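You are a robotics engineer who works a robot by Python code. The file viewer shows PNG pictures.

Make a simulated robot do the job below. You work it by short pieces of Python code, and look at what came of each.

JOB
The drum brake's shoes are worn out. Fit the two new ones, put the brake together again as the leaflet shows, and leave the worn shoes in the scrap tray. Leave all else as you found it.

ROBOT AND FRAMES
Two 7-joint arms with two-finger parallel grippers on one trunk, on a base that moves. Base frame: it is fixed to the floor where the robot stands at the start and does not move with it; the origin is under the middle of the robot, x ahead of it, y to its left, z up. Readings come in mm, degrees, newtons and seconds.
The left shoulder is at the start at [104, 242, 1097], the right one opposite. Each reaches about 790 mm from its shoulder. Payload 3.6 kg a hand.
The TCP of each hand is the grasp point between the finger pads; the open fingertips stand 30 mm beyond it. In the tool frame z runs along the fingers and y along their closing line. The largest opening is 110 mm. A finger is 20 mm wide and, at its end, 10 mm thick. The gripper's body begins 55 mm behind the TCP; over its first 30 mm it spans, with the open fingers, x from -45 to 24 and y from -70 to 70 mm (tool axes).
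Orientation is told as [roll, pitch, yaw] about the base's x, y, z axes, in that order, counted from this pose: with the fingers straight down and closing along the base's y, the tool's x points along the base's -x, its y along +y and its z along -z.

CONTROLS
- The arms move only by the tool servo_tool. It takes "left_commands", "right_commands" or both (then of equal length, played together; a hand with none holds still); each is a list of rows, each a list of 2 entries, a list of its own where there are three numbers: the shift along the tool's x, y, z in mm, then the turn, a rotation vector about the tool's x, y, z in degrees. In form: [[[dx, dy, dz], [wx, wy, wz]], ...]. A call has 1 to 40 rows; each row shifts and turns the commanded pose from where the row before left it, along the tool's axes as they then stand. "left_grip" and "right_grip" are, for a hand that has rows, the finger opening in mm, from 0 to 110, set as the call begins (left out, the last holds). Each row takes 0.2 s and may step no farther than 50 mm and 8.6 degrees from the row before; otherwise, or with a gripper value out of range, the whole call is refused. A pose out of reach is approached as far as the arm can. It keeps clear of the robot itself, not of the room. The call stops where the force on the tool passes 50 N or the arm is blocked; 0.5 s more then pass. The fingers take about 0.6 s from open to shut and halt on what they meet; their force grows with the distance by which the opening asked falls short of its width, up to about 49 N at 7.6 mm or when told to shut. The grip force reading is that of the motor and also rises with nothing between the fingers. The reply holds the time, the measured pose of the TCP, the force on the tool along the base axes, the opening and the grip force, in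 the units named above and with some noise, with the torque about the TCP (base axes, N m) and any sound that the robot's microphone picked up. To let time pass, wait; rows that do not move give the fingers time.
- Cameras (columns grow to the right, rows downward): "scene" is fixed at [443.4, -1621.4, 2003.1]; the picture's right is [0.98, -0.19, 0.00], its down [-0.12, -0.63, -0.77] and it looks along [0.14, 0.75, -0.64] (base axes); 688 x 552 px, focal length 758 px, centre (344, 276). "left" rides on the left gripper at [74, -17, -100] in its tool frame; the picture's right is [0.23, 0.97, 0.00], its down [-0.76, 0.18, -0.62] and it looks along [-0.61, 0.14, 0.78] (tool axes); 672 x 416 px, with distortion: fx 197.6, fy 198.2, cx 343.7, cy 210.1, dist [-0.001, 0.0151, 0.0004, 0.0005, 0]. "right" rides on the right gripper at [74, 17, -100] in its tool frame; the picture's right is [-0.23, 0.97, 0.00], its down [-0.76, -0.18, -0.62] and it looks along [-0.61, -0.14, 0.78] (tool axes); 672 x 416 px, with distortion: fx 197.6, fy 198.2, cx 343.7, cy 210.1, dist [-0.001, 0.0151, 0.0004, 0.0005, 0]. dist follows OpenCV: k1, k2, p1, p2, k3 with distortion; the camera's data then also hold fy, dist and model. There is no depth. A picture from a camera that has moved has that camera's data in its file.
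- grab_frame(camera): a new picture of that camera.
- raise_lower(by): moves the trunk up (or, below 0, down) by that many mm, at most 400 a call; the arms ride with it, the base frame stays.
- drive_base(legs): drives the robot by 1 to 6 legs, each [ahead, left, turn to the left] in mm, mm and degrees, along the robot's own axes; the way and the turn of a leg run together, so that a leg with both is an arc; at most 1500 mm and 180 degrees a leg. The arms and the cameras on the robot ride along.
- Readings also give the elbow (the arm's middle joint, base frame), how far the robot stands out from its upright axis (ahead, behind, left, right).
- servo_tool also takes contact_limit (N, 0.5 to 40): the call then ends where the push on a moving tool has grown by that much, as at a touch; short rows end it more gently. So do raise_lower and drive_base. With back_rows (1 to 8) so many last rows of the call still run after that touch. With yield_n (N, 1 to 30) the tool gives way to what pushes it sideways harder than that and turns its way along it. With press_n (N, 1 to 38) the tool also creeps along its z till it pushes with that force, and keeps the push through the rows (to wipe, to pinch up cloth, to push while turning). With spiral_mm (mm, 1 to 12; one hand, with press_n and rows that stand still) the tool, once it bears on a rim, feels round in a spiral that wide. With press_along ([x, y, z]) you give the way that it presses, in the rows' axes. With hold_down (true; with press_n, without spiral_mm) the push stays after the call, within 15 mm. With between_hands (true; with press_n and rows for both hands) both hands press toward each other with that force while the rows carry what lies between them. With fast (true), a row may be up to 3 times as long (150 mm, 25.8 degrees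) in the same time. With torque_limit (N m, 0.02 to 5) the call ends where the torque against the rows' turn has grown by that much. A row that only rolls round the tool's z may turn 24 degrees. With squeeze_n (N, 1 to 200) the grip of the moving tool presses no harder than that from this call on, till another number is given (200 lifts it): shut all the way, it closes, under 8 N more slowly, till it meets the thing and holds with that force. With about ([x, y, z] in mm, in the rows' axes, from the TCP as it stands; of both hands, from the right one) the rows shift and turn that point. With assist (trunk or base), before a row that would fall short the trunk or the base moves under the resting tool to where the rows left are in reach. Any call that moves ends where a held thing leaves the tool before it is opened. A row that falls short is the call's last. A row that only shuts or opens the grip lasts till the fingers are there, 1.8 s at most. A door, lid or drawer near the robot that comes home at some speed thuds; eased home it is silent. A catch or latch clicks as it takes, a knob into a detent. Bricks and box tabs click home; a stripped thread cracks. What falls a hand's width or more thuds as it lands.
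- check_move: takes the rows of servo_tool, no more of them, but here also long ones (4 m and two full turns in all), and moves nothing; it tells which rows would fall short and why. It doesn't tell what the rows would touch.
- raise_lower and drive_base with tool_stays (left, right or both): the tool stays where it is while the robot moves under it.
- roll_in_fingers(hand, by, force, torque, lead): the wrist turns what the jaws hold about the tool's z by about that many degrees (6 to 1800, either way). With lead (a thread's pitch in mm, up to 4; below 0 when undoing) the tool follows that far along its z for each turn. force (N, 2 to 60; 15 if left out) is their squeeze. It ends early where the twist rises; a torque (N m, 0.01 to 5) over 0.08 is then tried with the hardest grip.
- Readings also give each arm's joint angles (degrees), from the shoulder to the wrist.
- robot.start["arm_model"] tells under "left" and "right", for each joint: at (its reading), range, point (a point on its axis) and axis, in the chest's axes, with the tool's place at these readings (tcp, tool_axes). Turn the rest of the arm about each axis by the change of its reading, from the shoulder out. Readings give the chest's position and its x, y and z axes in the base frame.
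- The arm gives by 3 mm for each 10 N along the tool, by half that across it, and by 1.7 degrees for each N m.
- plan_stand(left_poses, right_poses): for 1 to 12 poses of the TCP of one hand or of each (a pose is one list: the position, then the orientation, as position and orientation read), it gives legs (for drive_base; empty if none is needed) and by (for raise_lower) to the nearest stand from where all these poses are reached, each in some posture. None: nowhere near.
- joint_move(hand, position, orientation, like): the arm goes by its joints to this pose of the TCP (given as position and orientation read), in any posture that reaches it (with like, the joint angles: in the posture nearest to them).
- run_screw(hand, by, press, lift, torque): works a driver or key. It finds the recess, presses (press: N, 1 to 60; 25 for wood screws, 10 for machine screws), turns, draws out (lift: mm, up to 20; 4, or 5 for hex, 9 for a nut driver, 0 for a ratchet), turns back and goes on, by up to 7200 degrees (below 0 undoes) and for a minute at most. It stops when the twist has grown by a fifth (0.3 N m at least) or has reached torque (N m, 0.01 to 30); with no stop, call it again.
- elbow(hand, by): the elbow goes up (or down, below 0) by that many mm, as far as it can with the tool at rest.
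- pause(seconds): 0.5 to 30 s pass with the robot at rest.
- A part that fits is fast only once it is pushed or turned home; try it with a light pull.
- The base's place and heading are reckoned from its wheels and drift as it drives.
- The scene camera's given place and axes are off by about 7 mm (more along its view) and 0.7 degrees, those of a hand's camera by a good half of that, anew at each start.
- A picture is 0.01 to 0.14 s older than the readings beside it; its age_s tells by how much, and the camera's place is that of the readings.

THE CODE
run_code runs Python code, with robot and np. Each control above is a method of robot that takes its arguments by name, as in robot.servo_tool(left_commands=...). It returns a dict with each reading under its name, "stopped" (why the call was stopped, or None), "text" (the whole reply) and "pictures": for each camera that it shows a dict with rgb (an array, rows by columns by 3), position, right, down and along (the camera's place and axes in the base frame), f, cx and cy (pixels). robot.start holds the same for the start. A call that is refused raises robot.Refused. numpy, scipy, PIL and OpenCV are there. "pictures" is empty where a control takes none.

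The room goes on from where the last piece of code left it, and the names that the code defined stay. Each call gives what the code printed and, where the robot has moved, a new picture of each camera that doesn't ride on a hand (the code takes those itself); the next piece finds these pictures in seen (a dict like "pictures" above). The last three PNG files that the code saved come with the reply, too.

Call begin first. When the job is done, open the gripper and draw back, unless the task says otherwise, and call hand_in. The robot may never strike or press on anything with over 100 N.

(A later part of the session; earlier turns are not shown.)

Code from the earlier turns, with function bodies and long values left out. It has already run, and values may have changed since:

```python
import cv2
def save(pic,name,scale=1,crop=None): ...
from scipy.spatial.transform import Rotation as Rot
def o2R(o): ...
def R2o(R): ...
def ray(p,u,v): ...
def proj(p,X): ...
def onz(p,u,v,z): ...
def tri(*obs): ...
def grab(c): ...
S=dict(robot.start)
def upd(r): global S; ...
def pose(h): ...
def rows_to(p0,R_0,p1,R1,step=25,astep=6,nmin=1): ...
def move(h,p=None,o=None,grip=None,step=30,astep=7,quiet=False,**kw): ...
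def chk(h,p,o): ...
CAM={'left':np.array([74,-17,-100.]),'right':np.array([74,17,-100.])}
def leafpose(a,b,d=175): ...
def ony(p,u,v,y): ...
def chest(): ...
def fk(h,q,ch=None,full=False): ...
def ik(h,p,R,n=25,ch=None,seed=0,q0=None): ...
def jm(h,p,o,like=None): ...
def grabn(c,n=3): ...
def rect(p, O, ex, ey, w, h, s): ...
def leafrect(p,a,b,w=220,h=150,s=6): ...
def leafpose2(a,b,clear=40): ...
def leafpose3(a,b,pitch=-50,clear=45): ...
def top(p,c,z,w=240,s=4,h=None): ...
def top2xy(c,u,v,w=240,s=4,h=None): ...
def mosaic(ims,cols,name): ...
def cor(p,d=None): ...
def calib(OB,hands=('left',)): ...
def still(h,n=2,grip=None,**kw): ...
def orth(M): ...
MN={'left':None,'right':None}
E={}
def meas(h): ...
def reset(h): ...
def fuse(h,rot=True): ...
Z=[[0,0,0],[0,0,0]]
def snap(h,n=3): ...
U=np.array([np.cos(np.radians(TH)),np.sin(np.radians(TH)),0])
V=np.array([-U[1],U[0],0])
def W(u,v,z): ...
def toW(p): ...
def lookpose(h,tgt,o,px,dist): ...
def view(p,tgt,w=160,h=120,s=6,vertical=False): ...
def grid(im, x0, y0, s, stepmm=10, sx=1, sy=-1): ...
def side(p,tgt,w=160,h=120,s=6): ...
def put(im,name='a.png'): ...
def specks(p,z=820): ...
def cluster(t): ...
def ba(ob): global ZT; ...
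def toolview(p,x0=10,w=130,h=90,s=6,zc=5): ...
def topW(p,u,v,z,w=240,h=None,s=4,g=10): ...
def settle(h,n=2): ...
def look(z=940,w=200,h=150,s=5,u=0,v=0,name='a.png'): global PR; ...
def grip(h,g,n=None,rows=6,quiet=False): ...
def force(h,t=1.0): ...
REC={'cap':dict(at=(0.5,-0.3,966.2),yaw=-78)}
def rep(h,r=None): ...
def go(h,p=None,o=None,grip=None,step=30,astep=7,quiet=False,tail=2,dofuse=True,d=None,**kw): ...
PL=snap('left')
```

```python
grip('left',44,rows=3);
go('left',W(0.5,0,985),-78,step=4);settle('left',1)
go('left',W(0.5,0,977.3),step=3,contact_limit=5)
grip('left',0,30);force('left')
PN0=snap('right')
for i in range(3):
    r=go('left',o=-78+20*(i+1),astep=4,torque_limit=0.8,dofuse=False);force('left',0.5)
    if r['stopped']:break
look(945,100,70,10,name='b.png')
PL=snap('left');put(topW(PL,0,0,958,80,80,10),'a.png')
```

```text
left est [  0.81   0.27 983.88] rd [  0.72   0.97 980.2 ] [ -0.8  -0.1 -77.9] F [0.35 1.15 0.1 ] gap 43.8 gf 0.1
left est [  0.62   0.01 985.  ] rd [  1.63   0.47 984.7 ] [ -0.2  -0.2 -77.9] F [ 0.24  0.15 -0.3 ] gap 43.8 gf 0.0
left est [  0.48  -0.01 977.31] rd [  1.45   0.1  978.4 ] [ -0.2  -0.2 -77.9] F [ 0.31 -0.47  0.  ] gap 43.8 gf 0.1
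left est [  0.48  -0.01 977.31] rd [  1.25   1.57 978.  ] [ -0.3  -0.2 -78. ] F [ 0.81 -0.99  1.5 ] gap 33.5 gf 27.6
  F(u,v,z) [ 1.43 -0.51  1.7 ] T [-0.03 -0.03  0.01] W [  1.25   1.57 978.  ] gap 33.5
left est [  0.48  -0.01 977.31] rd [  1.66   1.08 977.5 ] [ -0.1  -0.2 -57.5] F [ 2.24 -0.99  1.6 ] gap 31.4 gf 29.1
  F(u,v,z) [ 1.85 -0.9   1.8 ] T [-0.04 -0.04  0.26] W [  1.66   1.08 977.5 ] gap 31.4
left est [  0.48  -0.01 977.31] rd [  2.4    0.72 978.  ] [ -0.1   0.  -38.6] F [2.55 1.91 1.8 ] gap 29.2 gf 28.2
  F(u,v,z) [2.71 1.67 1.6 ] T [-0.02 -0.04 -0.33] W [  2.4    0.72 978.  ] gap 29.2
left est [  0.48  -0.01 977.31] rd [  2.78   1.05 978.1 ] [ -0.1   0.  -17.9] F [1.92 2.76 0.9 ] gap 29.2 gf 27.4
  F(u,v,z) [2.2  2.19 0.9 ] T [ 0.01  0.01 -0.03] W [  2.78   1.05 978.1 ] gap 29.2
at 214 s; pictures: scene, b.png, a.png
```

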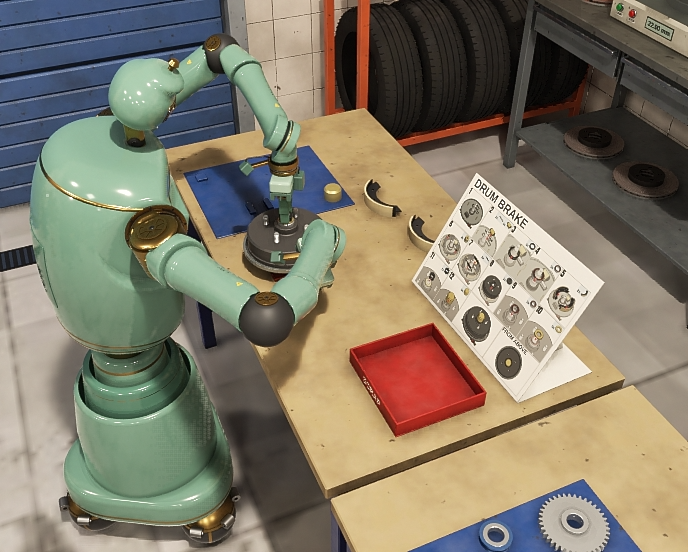

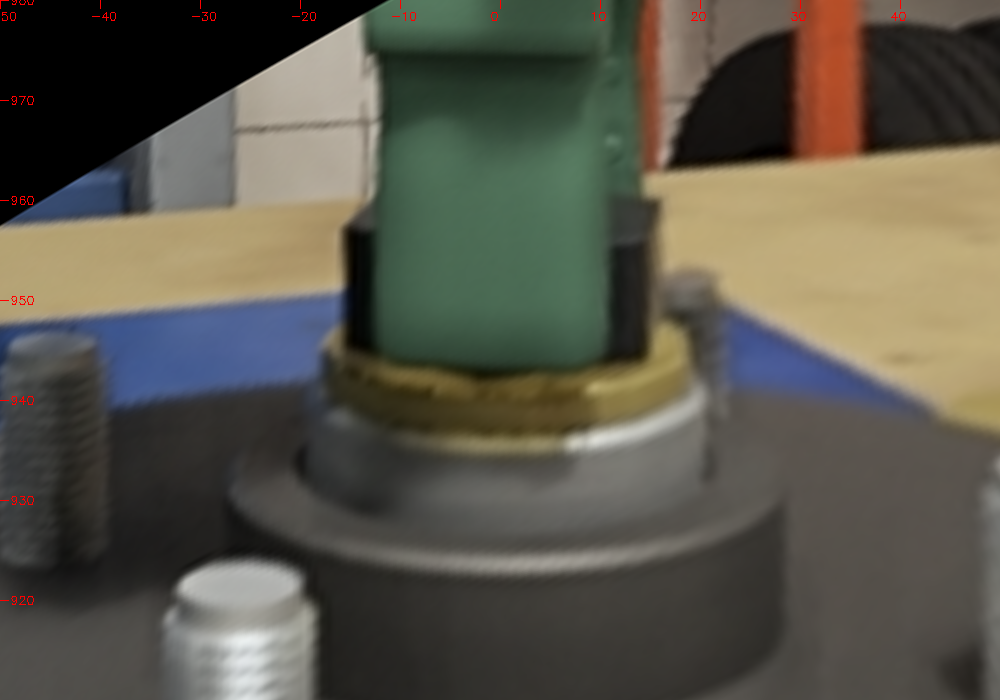

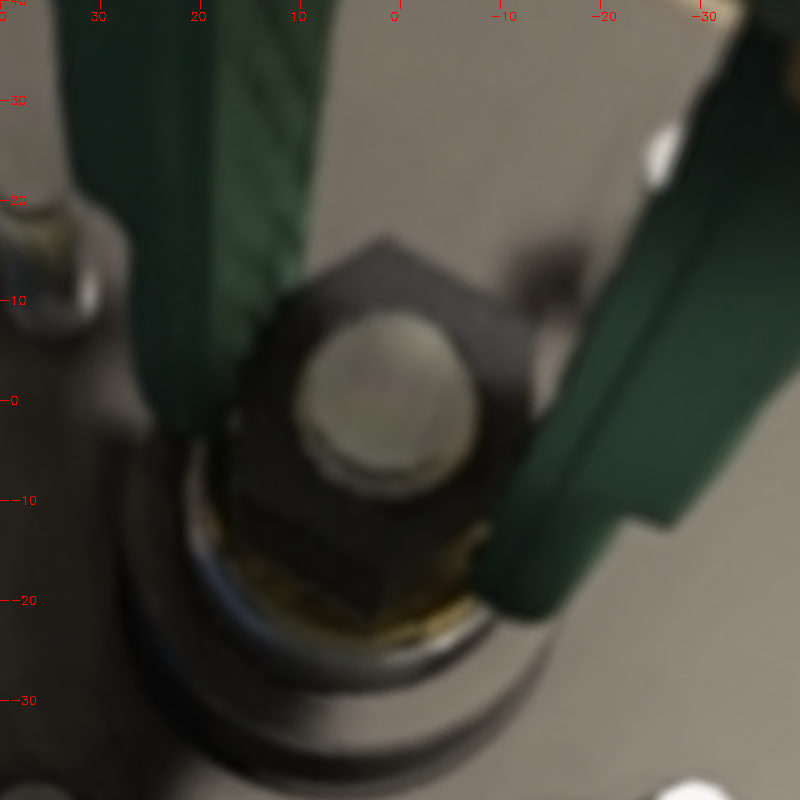

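```python
go('left',d=U*0.4+V*0.4,dofuse=False);force('left')
r=upd(robot.roll_in_fingers(hand='left',by=-360,force=20,lead=-1.5));print(r['text'])
reset('left')
look(945,100,70,10,name='b.png')
PL=snap('left');put(topW(PL,0,0,958,80,80,10),'a.png')
```

```text
left est [  0.88   0.39 977.31] rd [  2.78   1.05 978.1 ] [ -0.1   0.  -17.9] F [2.57 2.93 1.6 ] gap 29.2 gf 27.8
  F(u,v,z) [1.57 3.04 1.2 ] T [-0.07  0.01 -0.04] W [  2.78   1.05 978.1 ] gap 29.2
t: 246.3
left_position: [588.9, -157.0, 979.9]
left_orientation: [-0.3, 0.4, -17.2]
left_ft_force: [0.1, -0.2, -0.7]
left_mean force: [-0.26, 0.18, -0.41]
left_torque: [0.0, 0.0, 0.02]
left_finger_gap: 45.7
left_grasp_force: 0.0
left_joint angles: [132.5, 4.0, -106.3, 99.3, 143.3, -86.9, 83.0]
left_elbow: [495.2, 107.5, 1240.8]
right_position: [614.2, -337.4, 910.0]
right_orientation: [30.0, 0.1, 11.8]
right_ft_force: [0.0, 0.1, 0.6]
right_mean force: [-0.01, -0.04, 0.06]
right_torque: [0.01, -0.02, -0.02]
right_finger_gap: 0.1
right_grasp_force: 37.7
right_joint angles: [118.6, 73.6, -111.3, 128.6, 127.8, -68.8, 66.3]
right_elbow: [490.4, -682.2, 1117.6]
trunk travel left (down, up): [-214.0, 549.0]
robot x, y, heading: [165.9, -202.4, 11.9]
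stands out: [480.0, 292.0, 305.0, 603.0]
chest position: [251.8, -185.6, 1100.3]
chest axes: [[0.9508, 0.2007, -0.2359], [-0.2065, 0.9785, 0.0002], [0.2308, 0.0485, 0.9718]]
fingers rolled: -360.0
strokes: 4
at 246 s; pictures: scene, b.png, a.png
```

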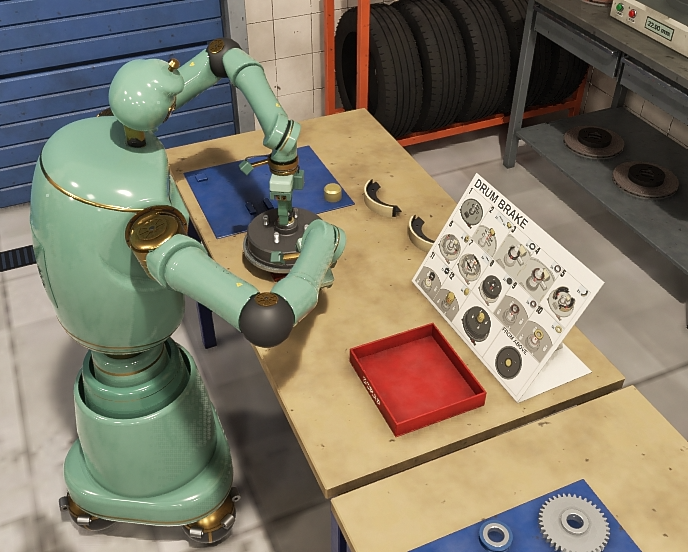

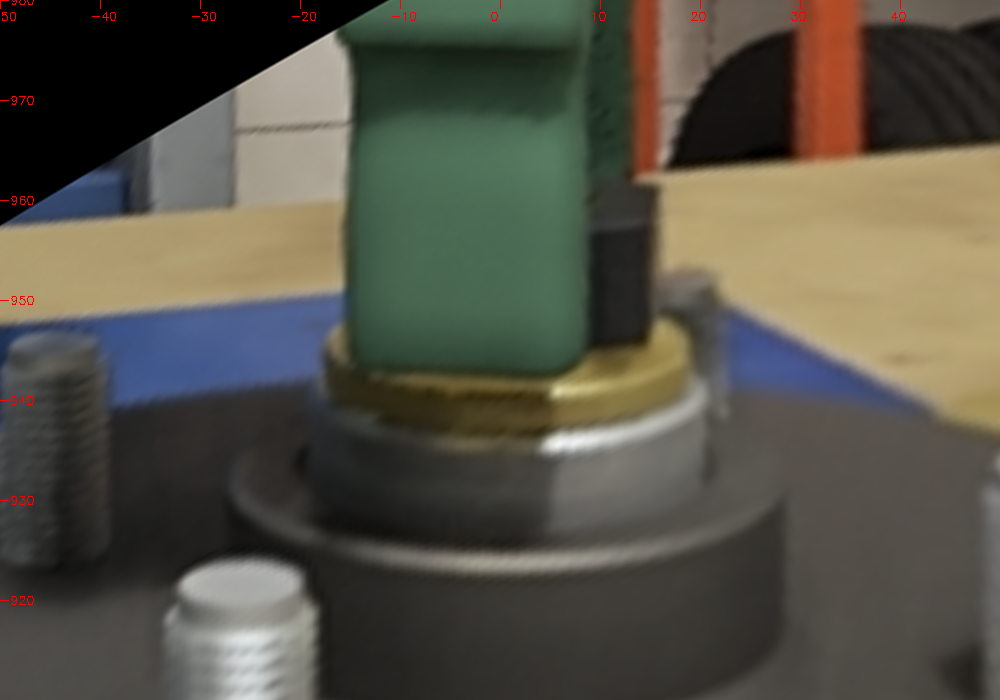

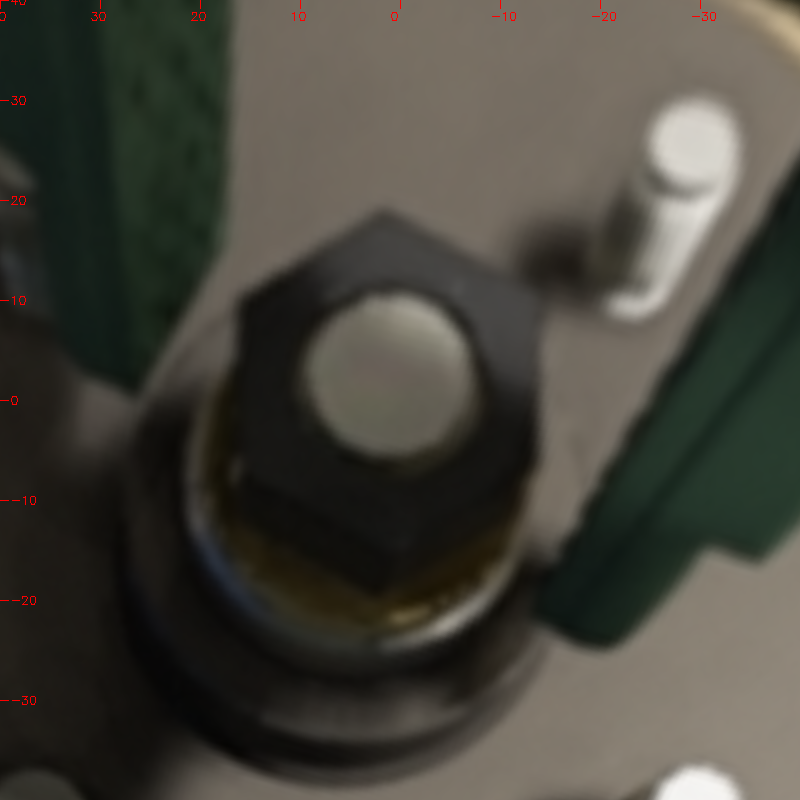

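```python
r=upd(robot.roll_in_fingers(hand='left',by=-1440,force=20,lead=-1.5));reset('left');rep('left')
look(955,100,70,10,name='b.png')
PL=snap('left');put(topW(PL,0,0,964,80,80,10),'a.png')
```

```text
left est [  1.21   0.79 982.9 ] rd [  2.34   0.42 983.5 ] [-0.1  1.  73.6] F [0.04 0.2  0.6 ] gap 45.7 gf 0.1
   | fingers rolled: -990.0 / strokes: 7
at 317 s; pictures: scene, b.png, a.png
```

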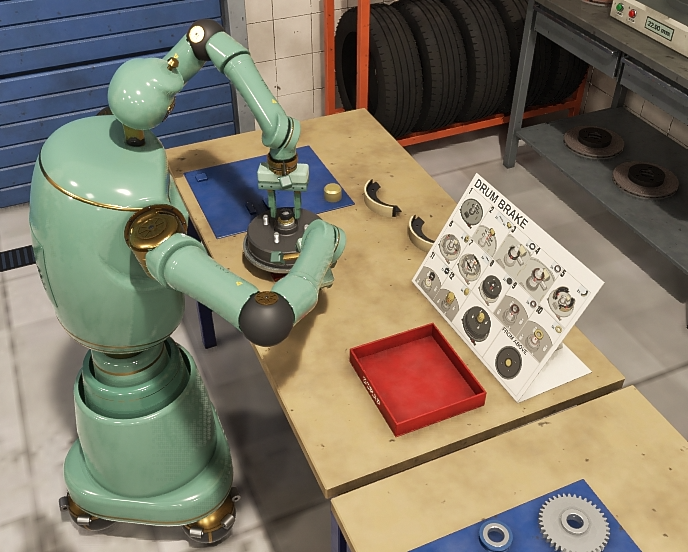

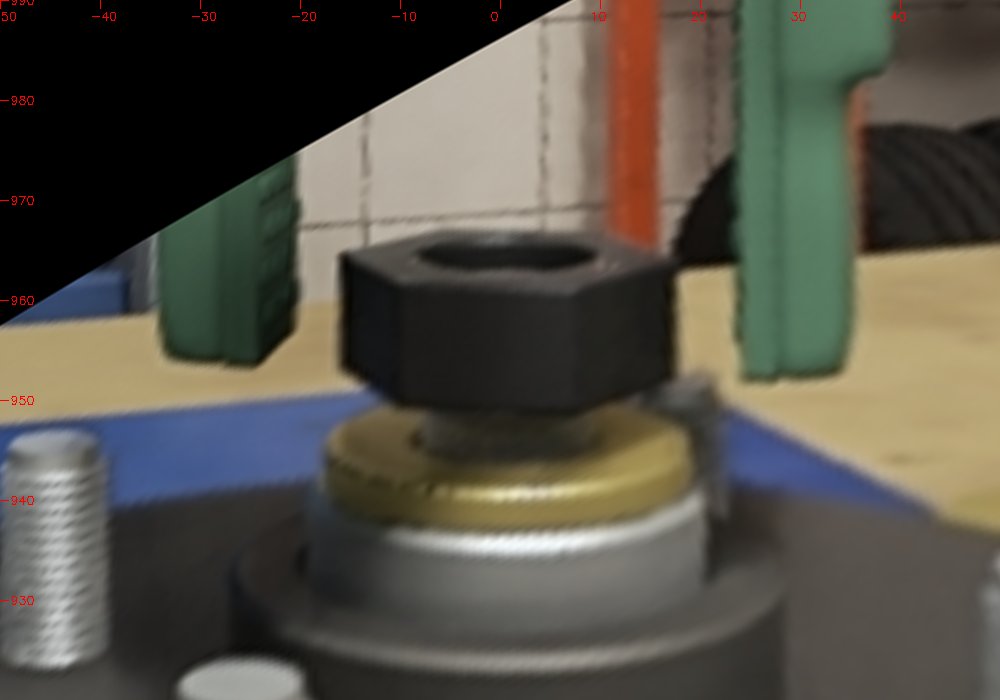

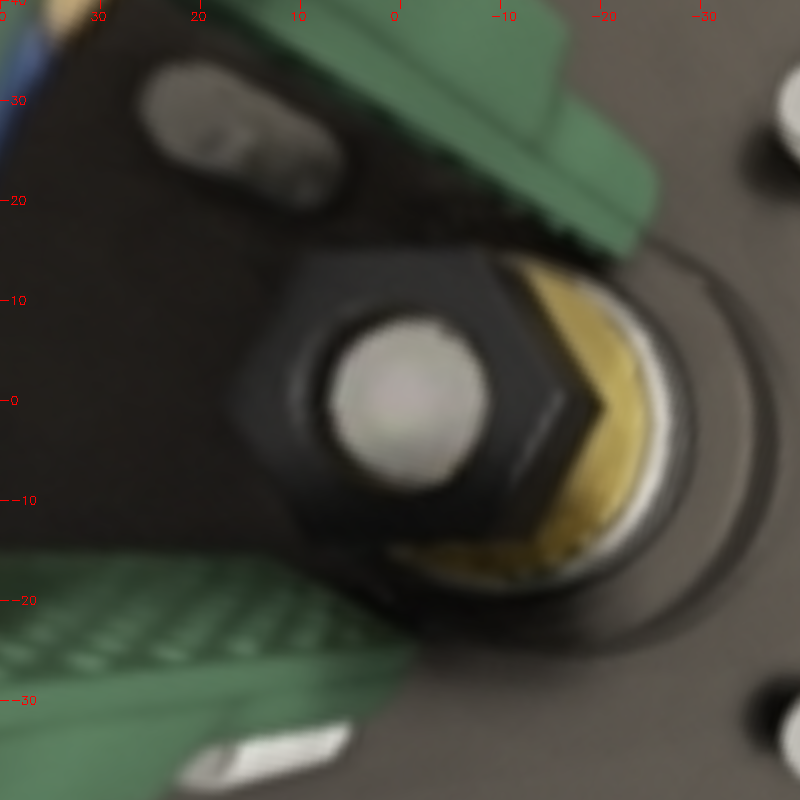

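```python
print(r['text'][-200:])
go('left',W(0.8,0.5,995),step=5,quiet=True)
go('left',W(0.8,0.5,995),-108);settle('left',1)
go('left',W(0.8,0.5,983),step=3,contact_limit=5)
r=upd(robot.roll_in_fingers(hand='left',by=-900,force=20,lead=-1.5));reset('left');rep('left')
look(955,100,70,10,name='b.png')
PL=snap('left');put(topW(PL,0,0,968,80,80,10),'a.png')
```

```text
out: [483.0, 292.0, 304.0, 603.0]
chest position: [250.1, -186.4, 1103.3]
chest axes: [[0.9515, 0.2008, -0.2331], [-0.2064, 0.9785, 0.0002], [0.2281, 0.0479, 0.9725]]
fingers rolled: -990.0
strokes: 7
left est [  0.8   0.5 995. ] rd [  0.25   2.61 993.1 ] [-0.3  1.2 99.7] F [-0.14 -0.17  0.3 ] gap 45.7 gf 0.0
   | left hand out of reach, approached as far as the arm can: row 5 (row 5: joint 5, 7 at its end (1 is at the shoulder); short by 2.0 mm and 6.0 degrees)
  !track off [ 0.31  1.26 -2.86] [ -1.53   0.96 152.48]
left est [  0.95   0.86 983.36] rd [  1.41   1.34 984.4 ] [-0.3  1.2 99.5] F [-0.16 -0.27  0.  ] gap 45.7 gf 0.1
left est [  1.04   1.35 990.4 ] rd [  0.95   2.05 990.4 ] [-0.5  1.2 79.6] F [ 0.35 -0.28  0.3 ] gap 33.6 gf 18.2
   | fingers rolled: -160.0 / strokes: 2 / stopped: it has come off its thread and is still held
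at 339 s; pictures: scene, b.png, a.png
```

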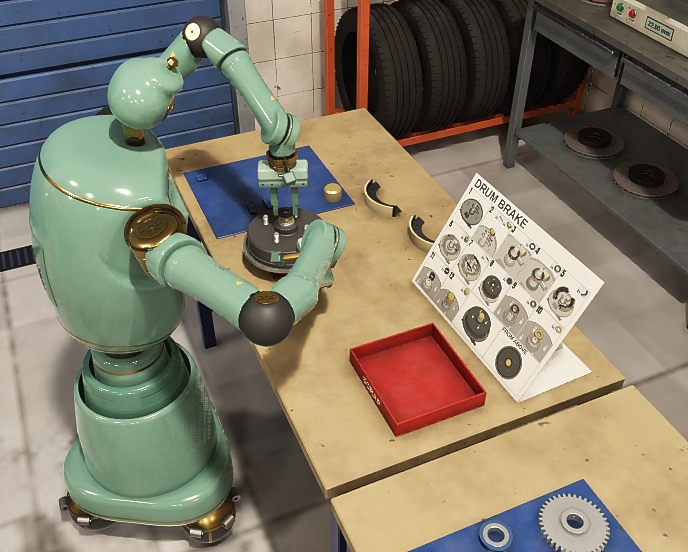

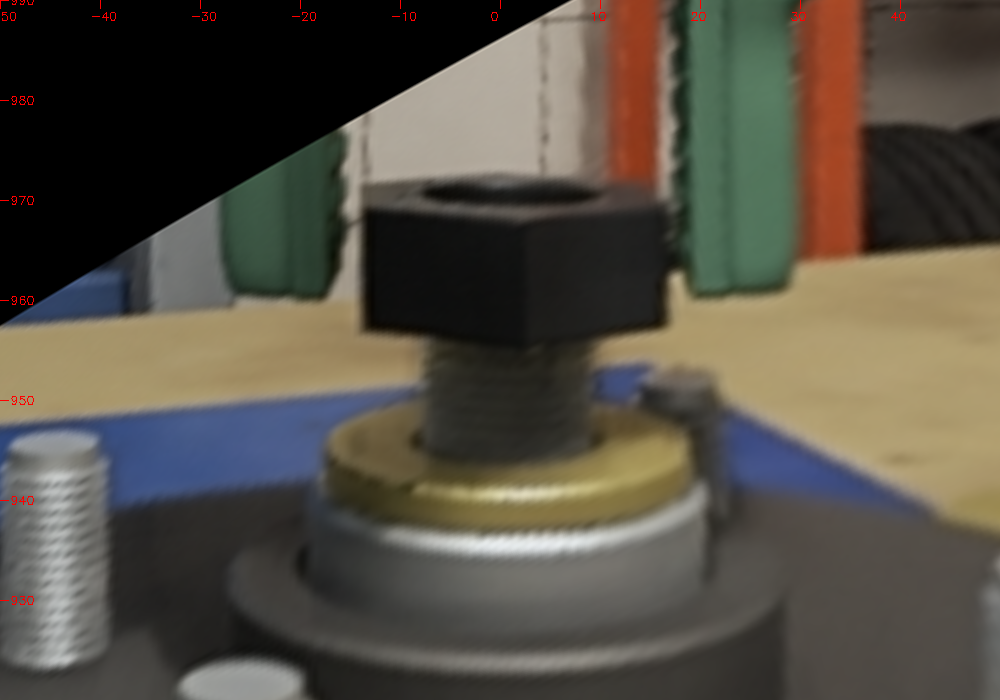

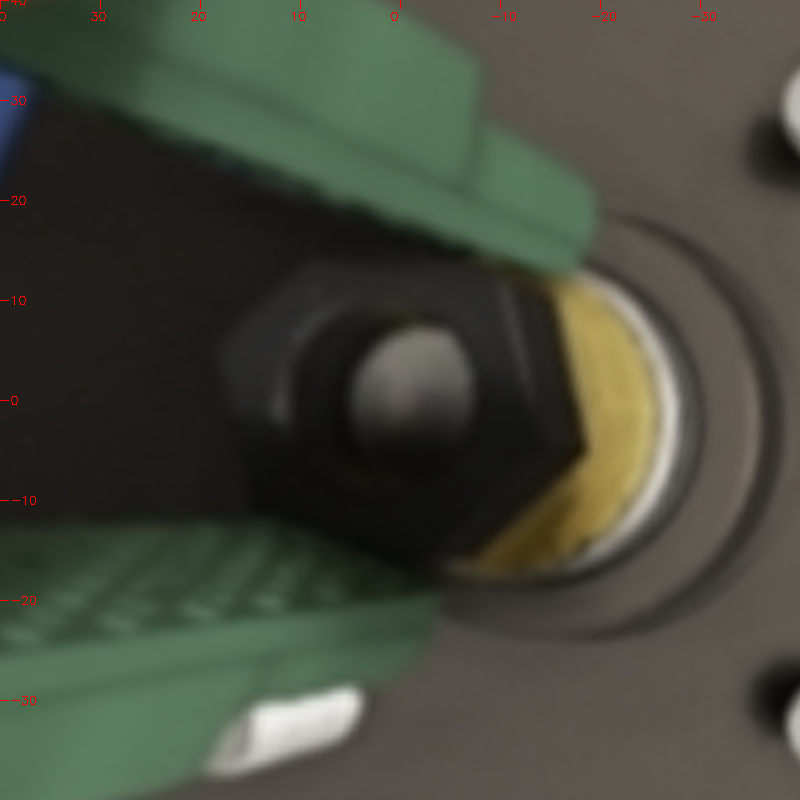

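```python
_rows_to=rows_to
def rows_to(p0,R_0,p1,R1,step=25,astep=6,nmin=1):
    assert np.degrees(Rot.from_matrix(R_0.T@R1).magnitude())<165,'split this turn'
    return _rows_to(p0,R_0,p1,R1,step,astep,nmin)
go('left',d=[0,0,20],step=3,contact_limit=5)
go('left',W(0,20,1020),0,quiet=True,astep=5)
go('left',W(115,200,1000),-78,astep=5)
go('left',W(115,200,866))
PL=snap('left');save(PL,'a.png',4,(240,100,460,240))
r=go('left',W(115,200,850),step=1.5,contact_limit=3);force('left')
```

```text
left est [   1.05    1.14 1009.99] rd [   1.25    1.06 1009.5 ] [-0.4  1.2 79.6] F [0.31 0.04 0.  ] gap 33.4 gf 28.6
  !track off [-1.76  1.6  -1.18] [-0.01  0.13 -0.08]
left est [ 116.17  200.1  1000.3 ] rd [ 117.32  199.88 1000.3 ] [  0.4   0.1 -77.9] F [-0.2  -0.47  0.3 ] gap 33.4 gf 28.2
  !track off [-2.06 -0.24 -3.16] [-0.13  0.02 -0.01]
left est [112.93 200.2  862.84] rd [113.76 200.43 862.5 ] [  0.4   0.  -77.9] F [-0.29  0.06 -0.5 ] gap 33.4 gf 28.4
left est [113.74 200.12 857.83] rd [115.08 199.43 857.6 ] [  0.3   0.  -77.9] F [ 0.66  0.68 -0.9 ] gap 33.4 gf 28.4
   | stopped in row 8 (left hand): the force on the tool changed by as much as was asked; the commanded pose now lies on the row's line, as far along as the tool got
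  F(u,v,z) [ 0.19  0.88 -0.7 ] T [-0.01 -0.02  0.  ] W [115.2  199.51 857.6 ] gap 33.4
at 353 s; pictures: scene, a.png
```

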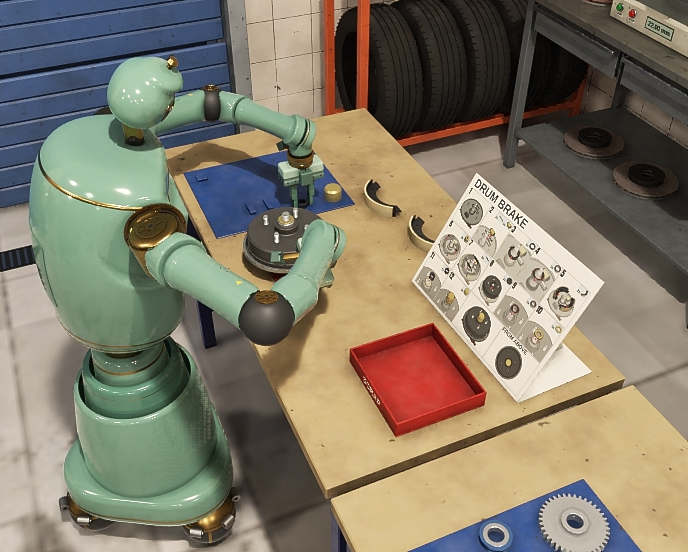

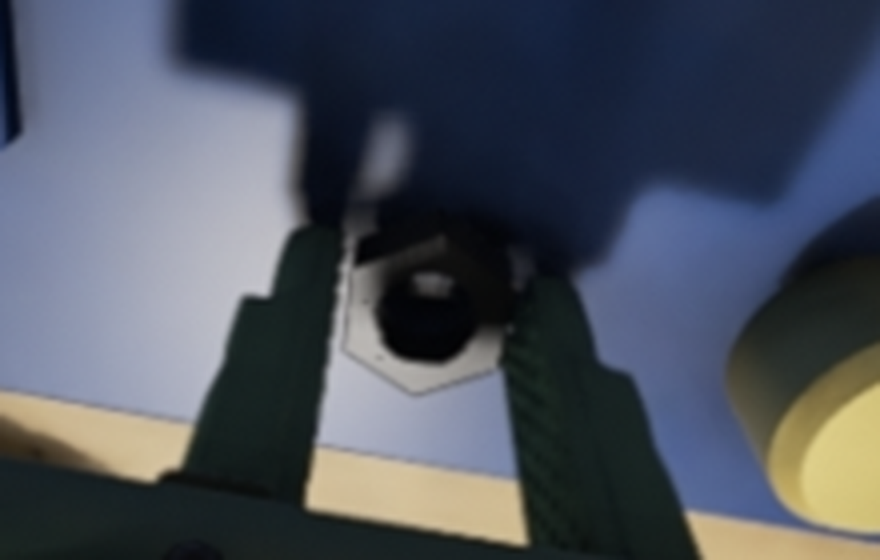

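```python
REC['nut']=dict(mat=tuple(toW(E['left']['p'])))
grip('left',48,rows=3)
go('left',d=[0,0,50],step=15,quiet=True)
REC['nut']['pic']=snap('left')
go('left',W(100,150,1000),quiet=True)
go('left',W(0,0,1000),-78,grip=50,tail=4);settle('left')
go('left',W(0.8,0.3,985),-78,step=5)
PL=snap('left');put(topW(PL,0,0,945,80,80,10),'b.png')
go('left',W(0.8,0.3,974),step=2,contact_limit=4)
look(945,100,70,10)
```

```text
left est [113.74 200.12 857.83] rd [115.46 199.76 857.4 ] [  0.2   0.  -77.9] F [ 0.19 -0.55 -0.6 ] gap 48.4 gf 0.1
  !track off [ 4.32 -0.72  3.48] [ 0.22 -0.04 -0.06]
  !track off [-5.12  0.36 -1.6 ] [-0.16 -0.04  0.37]
left est [ -4.94   1.42 998.4 ] rd [ -4.86   1.65 998.3 ] [  0.1   0.  -78.3] F [-0.24 -0.15 -0.7 ] gap 50.4 gf 0.0
left est [  0.89   0.09 984.99] rd [  2.68  -0.88 984.5 ] [ -0.4   0.2 -77.9] F [-0.19  0.55  1.1 ] gap 50.4 gf 0.0
  !track off [ 1.13 -1.68  1.55] [ 0.36  0.15 -0.14]
left est [  1.56  -1.58 975.55] rd [  1.67  -1.28 975.9 ] [ -0.4   0.1 -77.9] F [ 0.35 -0.28  0.7 ] gap 50.4 gf 0.1
at 364 s; pictures: scene, b.png, a.png
```

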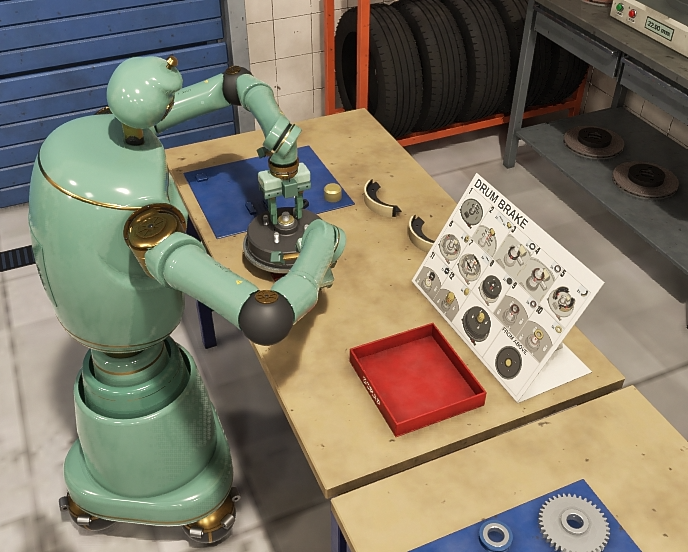

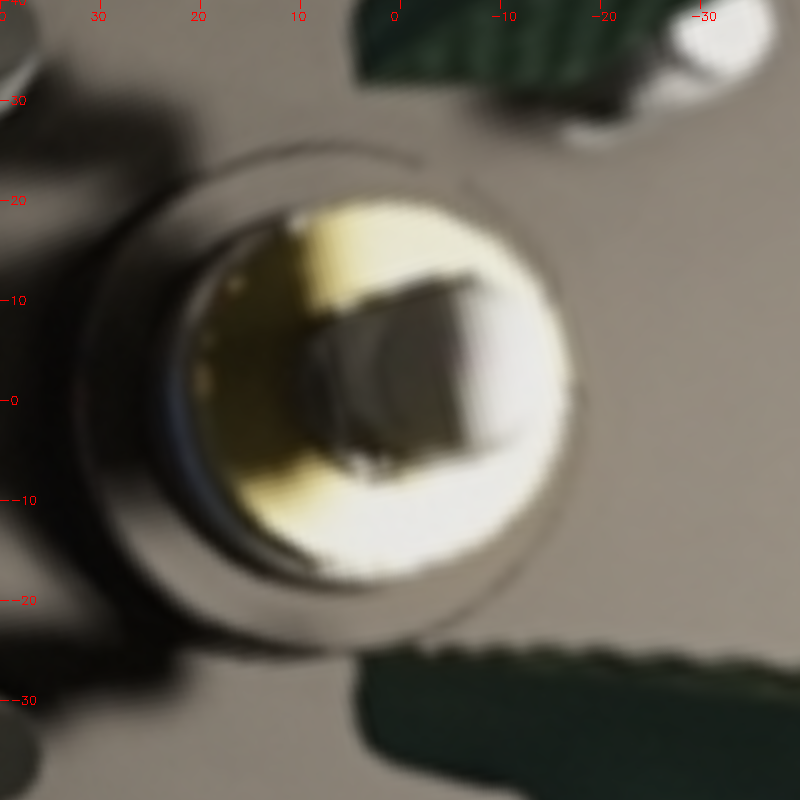

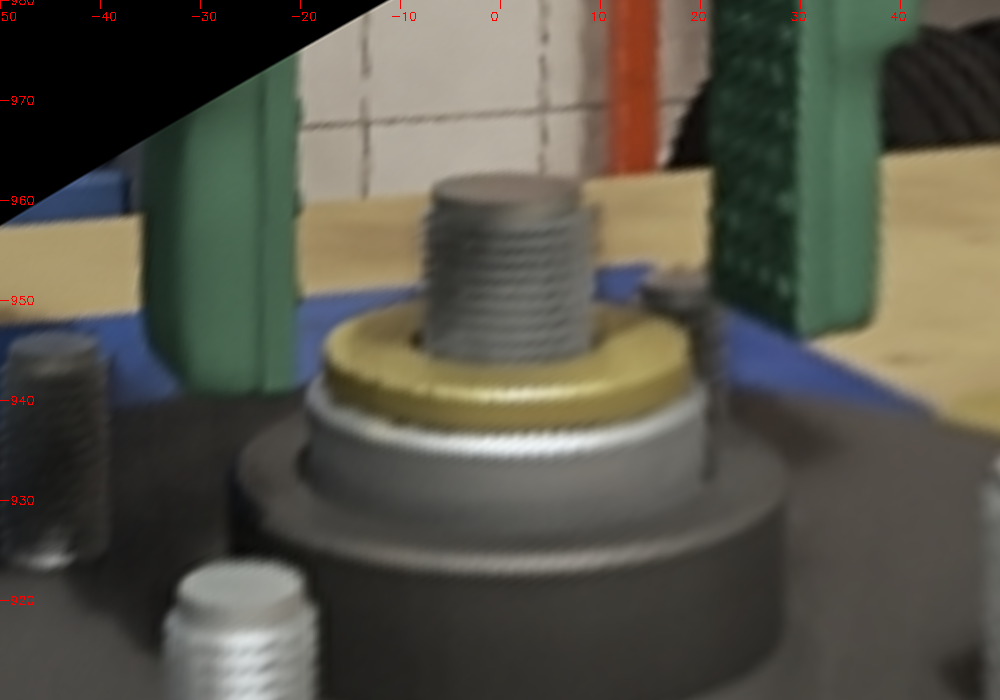

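```python
go('left',W(1.0,0.3,972.4),step=1.5,contact_limit=4)
grip('left',42,rows=3,quiet=True)
grip('left',0,15);force('left')
look(945,100,70,10)
PL=snap('left');put(topW(PL,0,0,945,80,80,10),'b.png')
```

```text
left est [  0.84   0.69 971.24] rd [  0.37   1.76 970.1 ] [ -0.4   0.1 -77.9] F [ 0.49 -0.1   0.2 ] gap 50.4 gf 0.0
left est [  0.84   0.69 971.24] rd [  0.07   1.31 970.6 ] [ -0.1   0.  -77.8] F [-0.47  0.2   0.3 ] gap 36.0 gf 12.2
  F(u,v,z) [-1.08  0.23  1.9 ] T [-0.   -0.01 -0.01] W [  0.07   1.31 970.6 ] gap 36.0
at 369 s; pictures: scene, a.png, b.png
```

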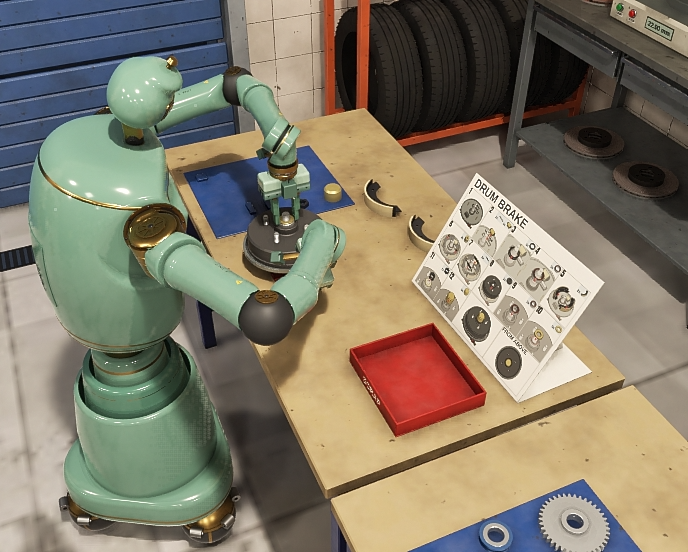

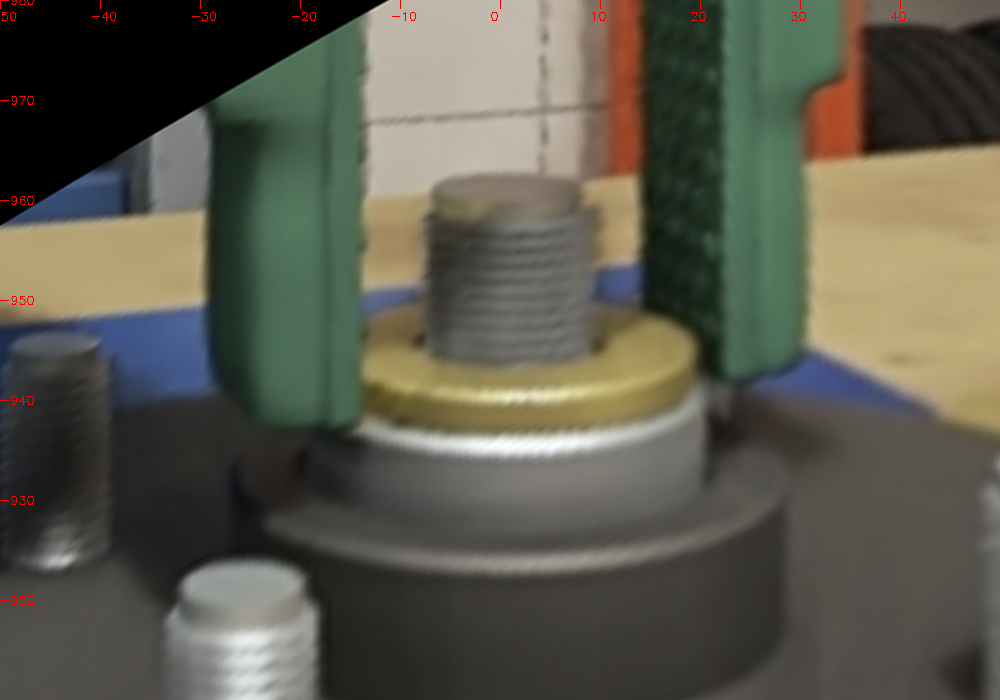

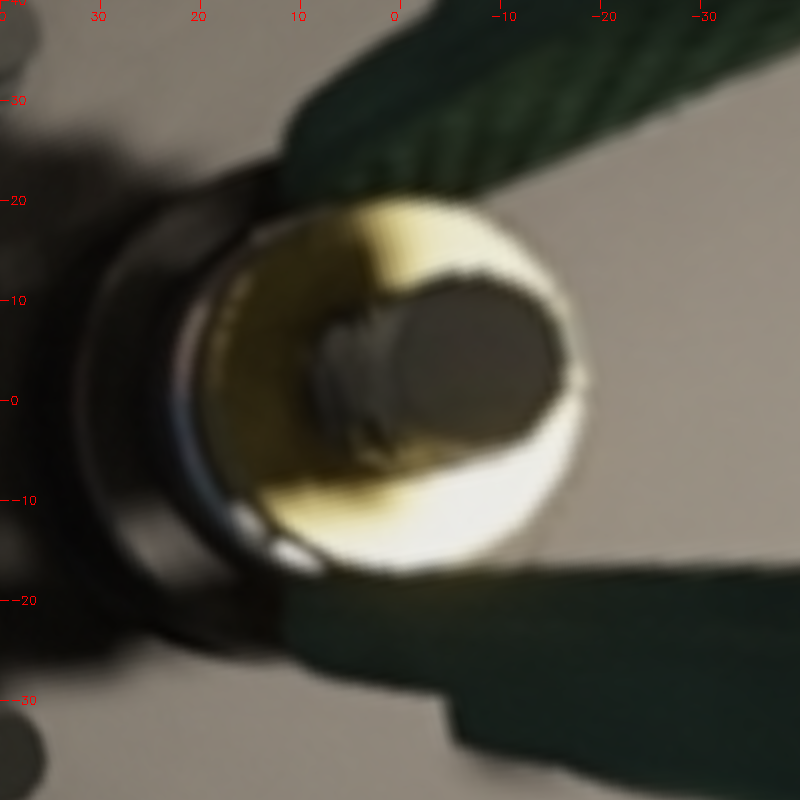

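```python
REC['washer']=dict(at=tuple(toW(E['left']['p'])),yaw=-78)
go('left',d=[0,0,25],step=2,contact_limit=5)
look(945,100,70,10)
REC['washer']['held']=snap('left')
if abs(S['left_finger_gap']-36)<1.5:
    go('left',d=[0,0,20],quiet=True,step=10)
    go('left',W(-10,345,1000),step=20,quiet=True)
    go('left',W(-10,345,880),step=15,tail=4);settle('left',1)
    go('left',W(-10,345,862),step=5)
    r=go('left',W(-10,345,848),step=1.2,contact_limit=3);force('left')
    PL=snap('left');save(PL,'b.png',4,(240,100,460,240))
```

```text
left est [  0.38   0.65 996.38] rd [  0.86   1.66 997.2 ] [ -0.1   0.  -77.8] F [ 0.   0.  -0.2] gap 36.0 gf 11.6
  !track off [-1.73 -1.72 -3.92] [-0.01 -0.2  -0.01]
  !track off [ 2.87  6.31 -0.79] [ 0.03  0.03 -0.06]
left est [ -5.88 350.58 879.21] rd [ -5.18 351.25 879.  ] [ -0.3   0.  -77.8] F [ 0.08 -0.12  0.2 ] gap 36.0 gf 12.1
  !track off [ 0.39 -2.24  1.84] [0.05 0.02 0.06]
left est [-10.09 342.73 863.84] rd [ -9.39 342.03 863.4 ] [ -0.4   0.  -77.8] F [ 0.82 -0.48 -0.5 ] gap 36.0 gf 11.6
left est [-10.04 343.82 856.2 ] rd [-11.15 342.91 855.8 ] [ -0.3   0.  -77.8] F [-1.52 -0.9   1.6 ] gap 35.9 gf 11.7
   | stopped in row 10 (left hand): the force on the tool changed by as much as was asked; the commanded pose now lies on the row's line, as far along as the tool got
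  F(u,v,z) [-1.05  0.84  1.2 ] T [0.   0.02 0.02] W [-11.15 342.91 855.8 ] gap 35.9
at 386 s; pictures: scene, a.png, b.png
```

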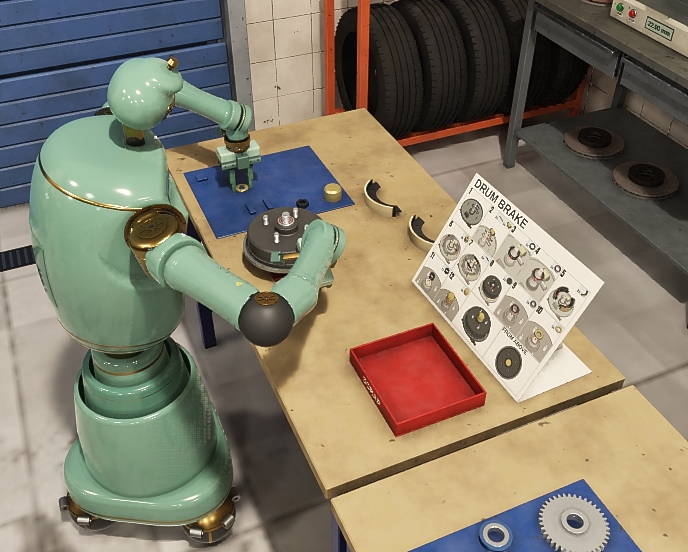

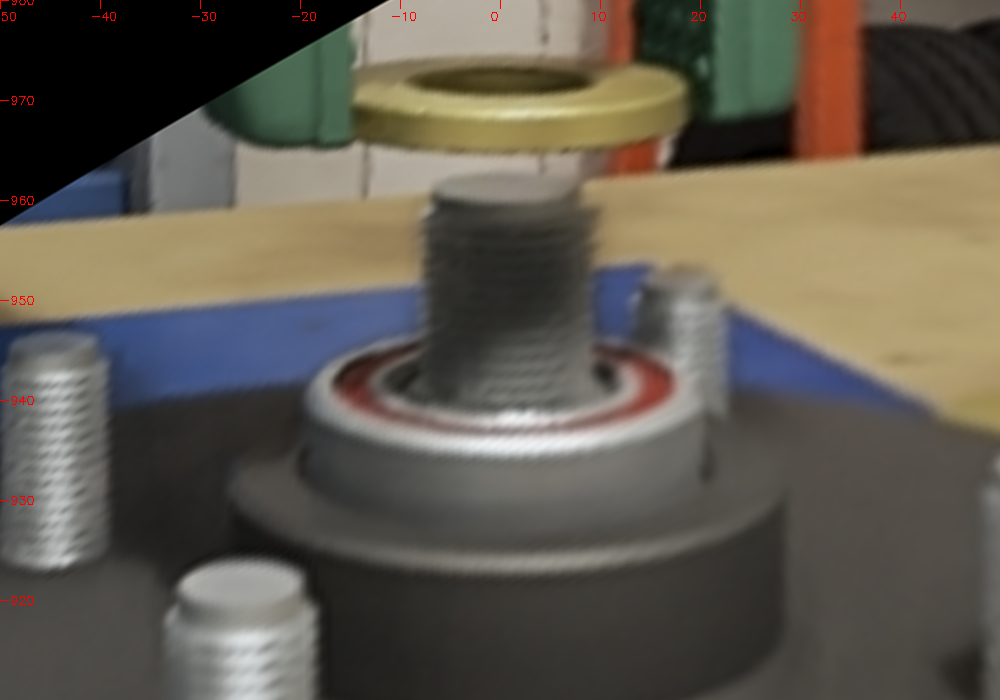

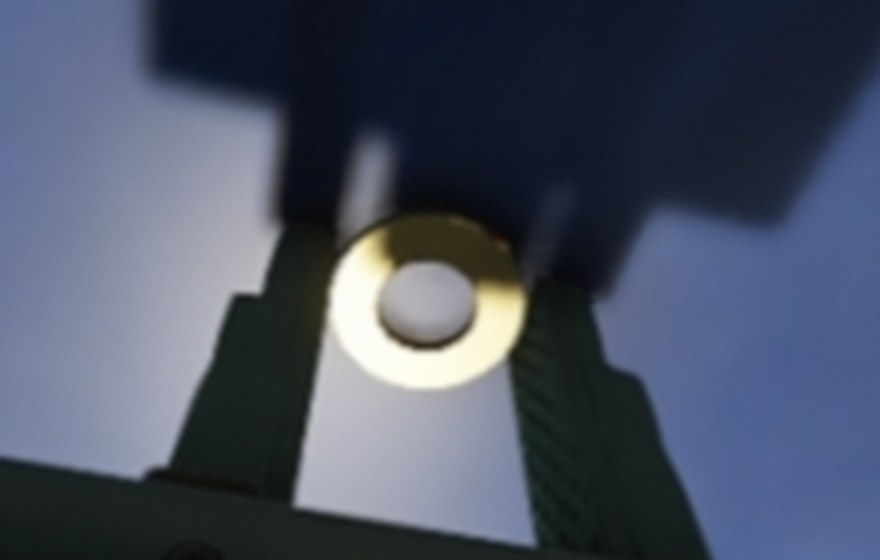

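```python
REC['washer']['mat']=tuple(toW(E['left']['p']))
go('left',d=[0,0,0.4],dofuse=False,quiet=True)
grip('left',50,rows=3)
go('left',d=[0,0,50],step=15,quiet=True)
REC['washer']['pic']=snap('left')
go('left',W(0,300,1010),step=20,quiet=True)
pB=W(0,0,1010);p0=E['left']['p'].copy()
go('left',pB,-78,grip=56,dofuse=False,quiet=True)
def probe():
    p=grabn('left',2);P,R,(a,_,b,_,_)=meas('left');q=dict(p);q['hand']='left'
    q['position']=pB+o2R([0,0,-78])@CAM['left'];q['right'],q['down'],q['along']=(o2R([0,0,-78])@MN['left']).T
    im=topW(cor(q),0,0,936,130,130,3,0).astype(np.float32).mean(2)
    return im,toW(a),toW(b),toW(fk('left',S['left_joint angles'])[0]),S['chest position']
L=[probe()]
for i in range(2):
    upd(robot.pause(seconds=1));L.append(probe())
for i in range(3):
    go('left',d=[0,0,2],dofuse=False,quiet=True);go('left',d=[0,0,-2],dofuse=False,quiet=True);L.append(probe())
def shift(a,b):
    w=np.eye(2,3,dtype=np.float32);cv2.findTransformECC(a,b,w,cv2.MOTION_AFFINE,(3,100,1e-5),None,5)
    c=np.array([a.shape[1]/2,a.shape[0]/2,1]);return (w@c-c[:2])/3,(w[0,0]+w[1,1])/2-1
for l in L:
    s,sc=shift(L[-1][0],l[0]);print('img dv,du',s,'dz',round(-sc*180,2),'tcp',l[1],'cam',l[2],'fk',l[3],l[4])
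```

```text
left est [-10.04 343.82 856.6 ] rd [-10.88 342.75 856.3 ] [ -0.4   0.  -77.8] F [ 0.34 -0.79 -0.6 ] gap 50.4 gf 0.1
  !track off [-2.46 -0.83 -0.86] [-0.02  0.   -0.04]
img dv,du [-1.3  -1.51] dz -1.92 tcp [  -0.75   -0.66 1009.9 ] cam [  -1.26   -1.27 1009.54] fk [  -0.83   -1.22 1010.17] [250.7, -184.4, 1102.3]
img dv,du [-1.31 -1.48] dz -1.81 tcp [  -0.79   -0.85 1009.9 ] cam [  -1.32   -1.51 1009.54] fk [  -0.35   -0.93 1009.73] [250.8, -184.9, 1102.3]
img dv,du [-1.31 -1.48] dz -1.8 tcp [  -0.79   -0.85 1009.9 ] cam [  -1.31   -1.51 1009.54] fk [  -0.33   -0.83 1009.73] [250.8, -184.8, 1102.3]
img dv,du [-0.96 -0.31] dz -0.72 tcp [   2.24    0.44 1009.6 ] cam [   0.63   -0.87 1009.98] fk [   0.99   -0.38 1010.63] [250.8, -184.9, 1102.3]
img dv,du [-0.02  0.41] dz -0.61 tcp [   2.61    0.26 1010.6 ] cam [   1.8     0.67 1010.45] fk [   1.64    0.5  1010.26] [250.8, -184.8, 1102.3]
img dv,du [ 0. -0.] dz -0.0 tcp [   1.84    0.94 1011.5 ] cam [  -0.05    1.24 1010.69] fk [   1.1     1.02 1011.23] [250.8, -184.9, 1102.3]
at 400 s; pictures: scene
```

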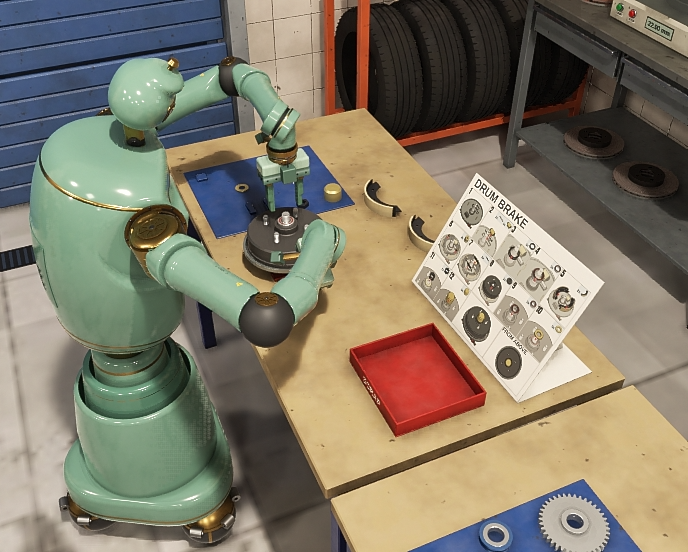

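```python
def meas(h):
    p=grab(h);P,R=pose(h)
    Rc=orth(np.stack([p['right'],p['down'],p['along']],1))@MN[h].T
    Pf,Rf=fk(h,S[h+'_joint angles'])
    Rm=Rot.from_matrix([R,Rc,Rf]).mean([1,1,2]).as_matrix()
    Pc=np.array(p['position'])-Rm@CAM[h]
    LOG.append((h,P,Pc,Pf,Rm))
    return (P+Pc+Pf)/3,Rm,(P,R,Pc,Rc,Rf)
LOG=[]
def fuse(h,rot=True):
    P,R,_=meas(h);e=E[h]
    dv=Rot.from_matrix(e['R'].T@R).as_rotvec(degrees=True);d=np.linalg.norm(P-e['p'])
    if d>7 or np.linalg.norm(dv)>1.5:
        print('  !track off',P-e['p'],dv);reset(h);return
    vm=0.3+(0.015*e.get('last',0))**2;e['last']=0.5*e.get('last',0)
    k=e['vp']/(e['vp']+vm);e['p']=e['p']+k*(P-e['p']);e['vp']*=1-k
    if rot:
        k=e['vR']/(e['vR']+0.02);e['R']=e['R']@Rot.from_rotvec(k*dv,degrees=True).as_matrix();e['vR']*=1-k
_go2=go
def go(h,p=None,o=None,**kw):
    if p is not None or 'd' in kw:
        p1=(E[h]['p'] if p is None else np.array(p,float))+np.array(kw.get('d',[0,0,0]),float)
        E[h]['last']=max(E[h].get('last',0),min(150,np.linalg.norm(p1-E[h]['p'])))
    return _go2(h,p,o,**kw)
def snap(h,n=3):
    p=grabn(h,n);p['hand']=h;e=E[h];P,R,_=meas(h)
    if np.linalg.norm(P-e['p'])<1.2: P=0.6*P+0.4*e['p']
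    if np.degrees(Rot.from_matrix(e['R'].T@R).magnitude())<0.4: R=Rot.from_matrix([R,e['R']]).mean().as_matrix()
    p['tcp'],p['R']=P,R
    p['position']=P+R@CAM[h];p['right'],p['down'],p['along']=(R@MN[h]).T
    return cor(p)
def fine(h,p,o=None,n=3,step=10,**kw):
    go(h,p,o,quiet=True,step=step,**kw)
    for i in range(n):
        go(h,np.array(p)+[0,0,2],o,quiet=True,tail=1);go(h,p,o,quiet=True,tail=1)
    P,R,_=meas(h);print('fine: actual',toW(P),R2o(R))
reset('left')
fine('left',W(0.8,0.4,985),-78)
go('left',W(0.8,0.4,963),step=2,contact_limit=4)
grip('left',0,20);force('left')
look(945,100,70,10)
REC['bearing']=dict(at=tuple(toW(E['left']['p'])),yaw=-78)
go('left',d=[0,0,6],step=1,contact_limit=10,dofuse=False);force('left')
look(945,100,70,10,name='b.png')
```

```text
fine: actual [  0.15   0.   985.11] [  0.1   -0.09 -78.1 ]
left est [  0.92   0.3  963.06] rd [  2.23  -0.58 963.3 ] [  0.1  -0.1 -78.1] F [0.22 0.57 0.7 ] gap 56.3 gf 0.0
left est [  0.92   0.3  963.06] rd [  1.72  -0.57 963.2 ] [  0.   -0.2 -78.1] F [-1.38  1.21  0.6 ] gap 39.5 gf 18.1
  F(u,v,z) [-1.86  0.4   1.7 ] T [0.05 0.03 0.01] W [  1.72  -0.57 963.2 ] gap 39.5
left est [  0.92   0.3  969.06] rd [  0.93  -0.91 968.9 ] [  0.1  -0.3 -78.2] F [-3.18 -1.98 -1.8 ] gap 39.5 gf 18.9
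  F(u,v,z) [-3.29 -1.55 -0.9 ] T [-0.04  0.08 -0.02] W [  0.93  -0.91 969.  ] gap 39.5
at 414 s; pictures: scene, a.png, b.png
```

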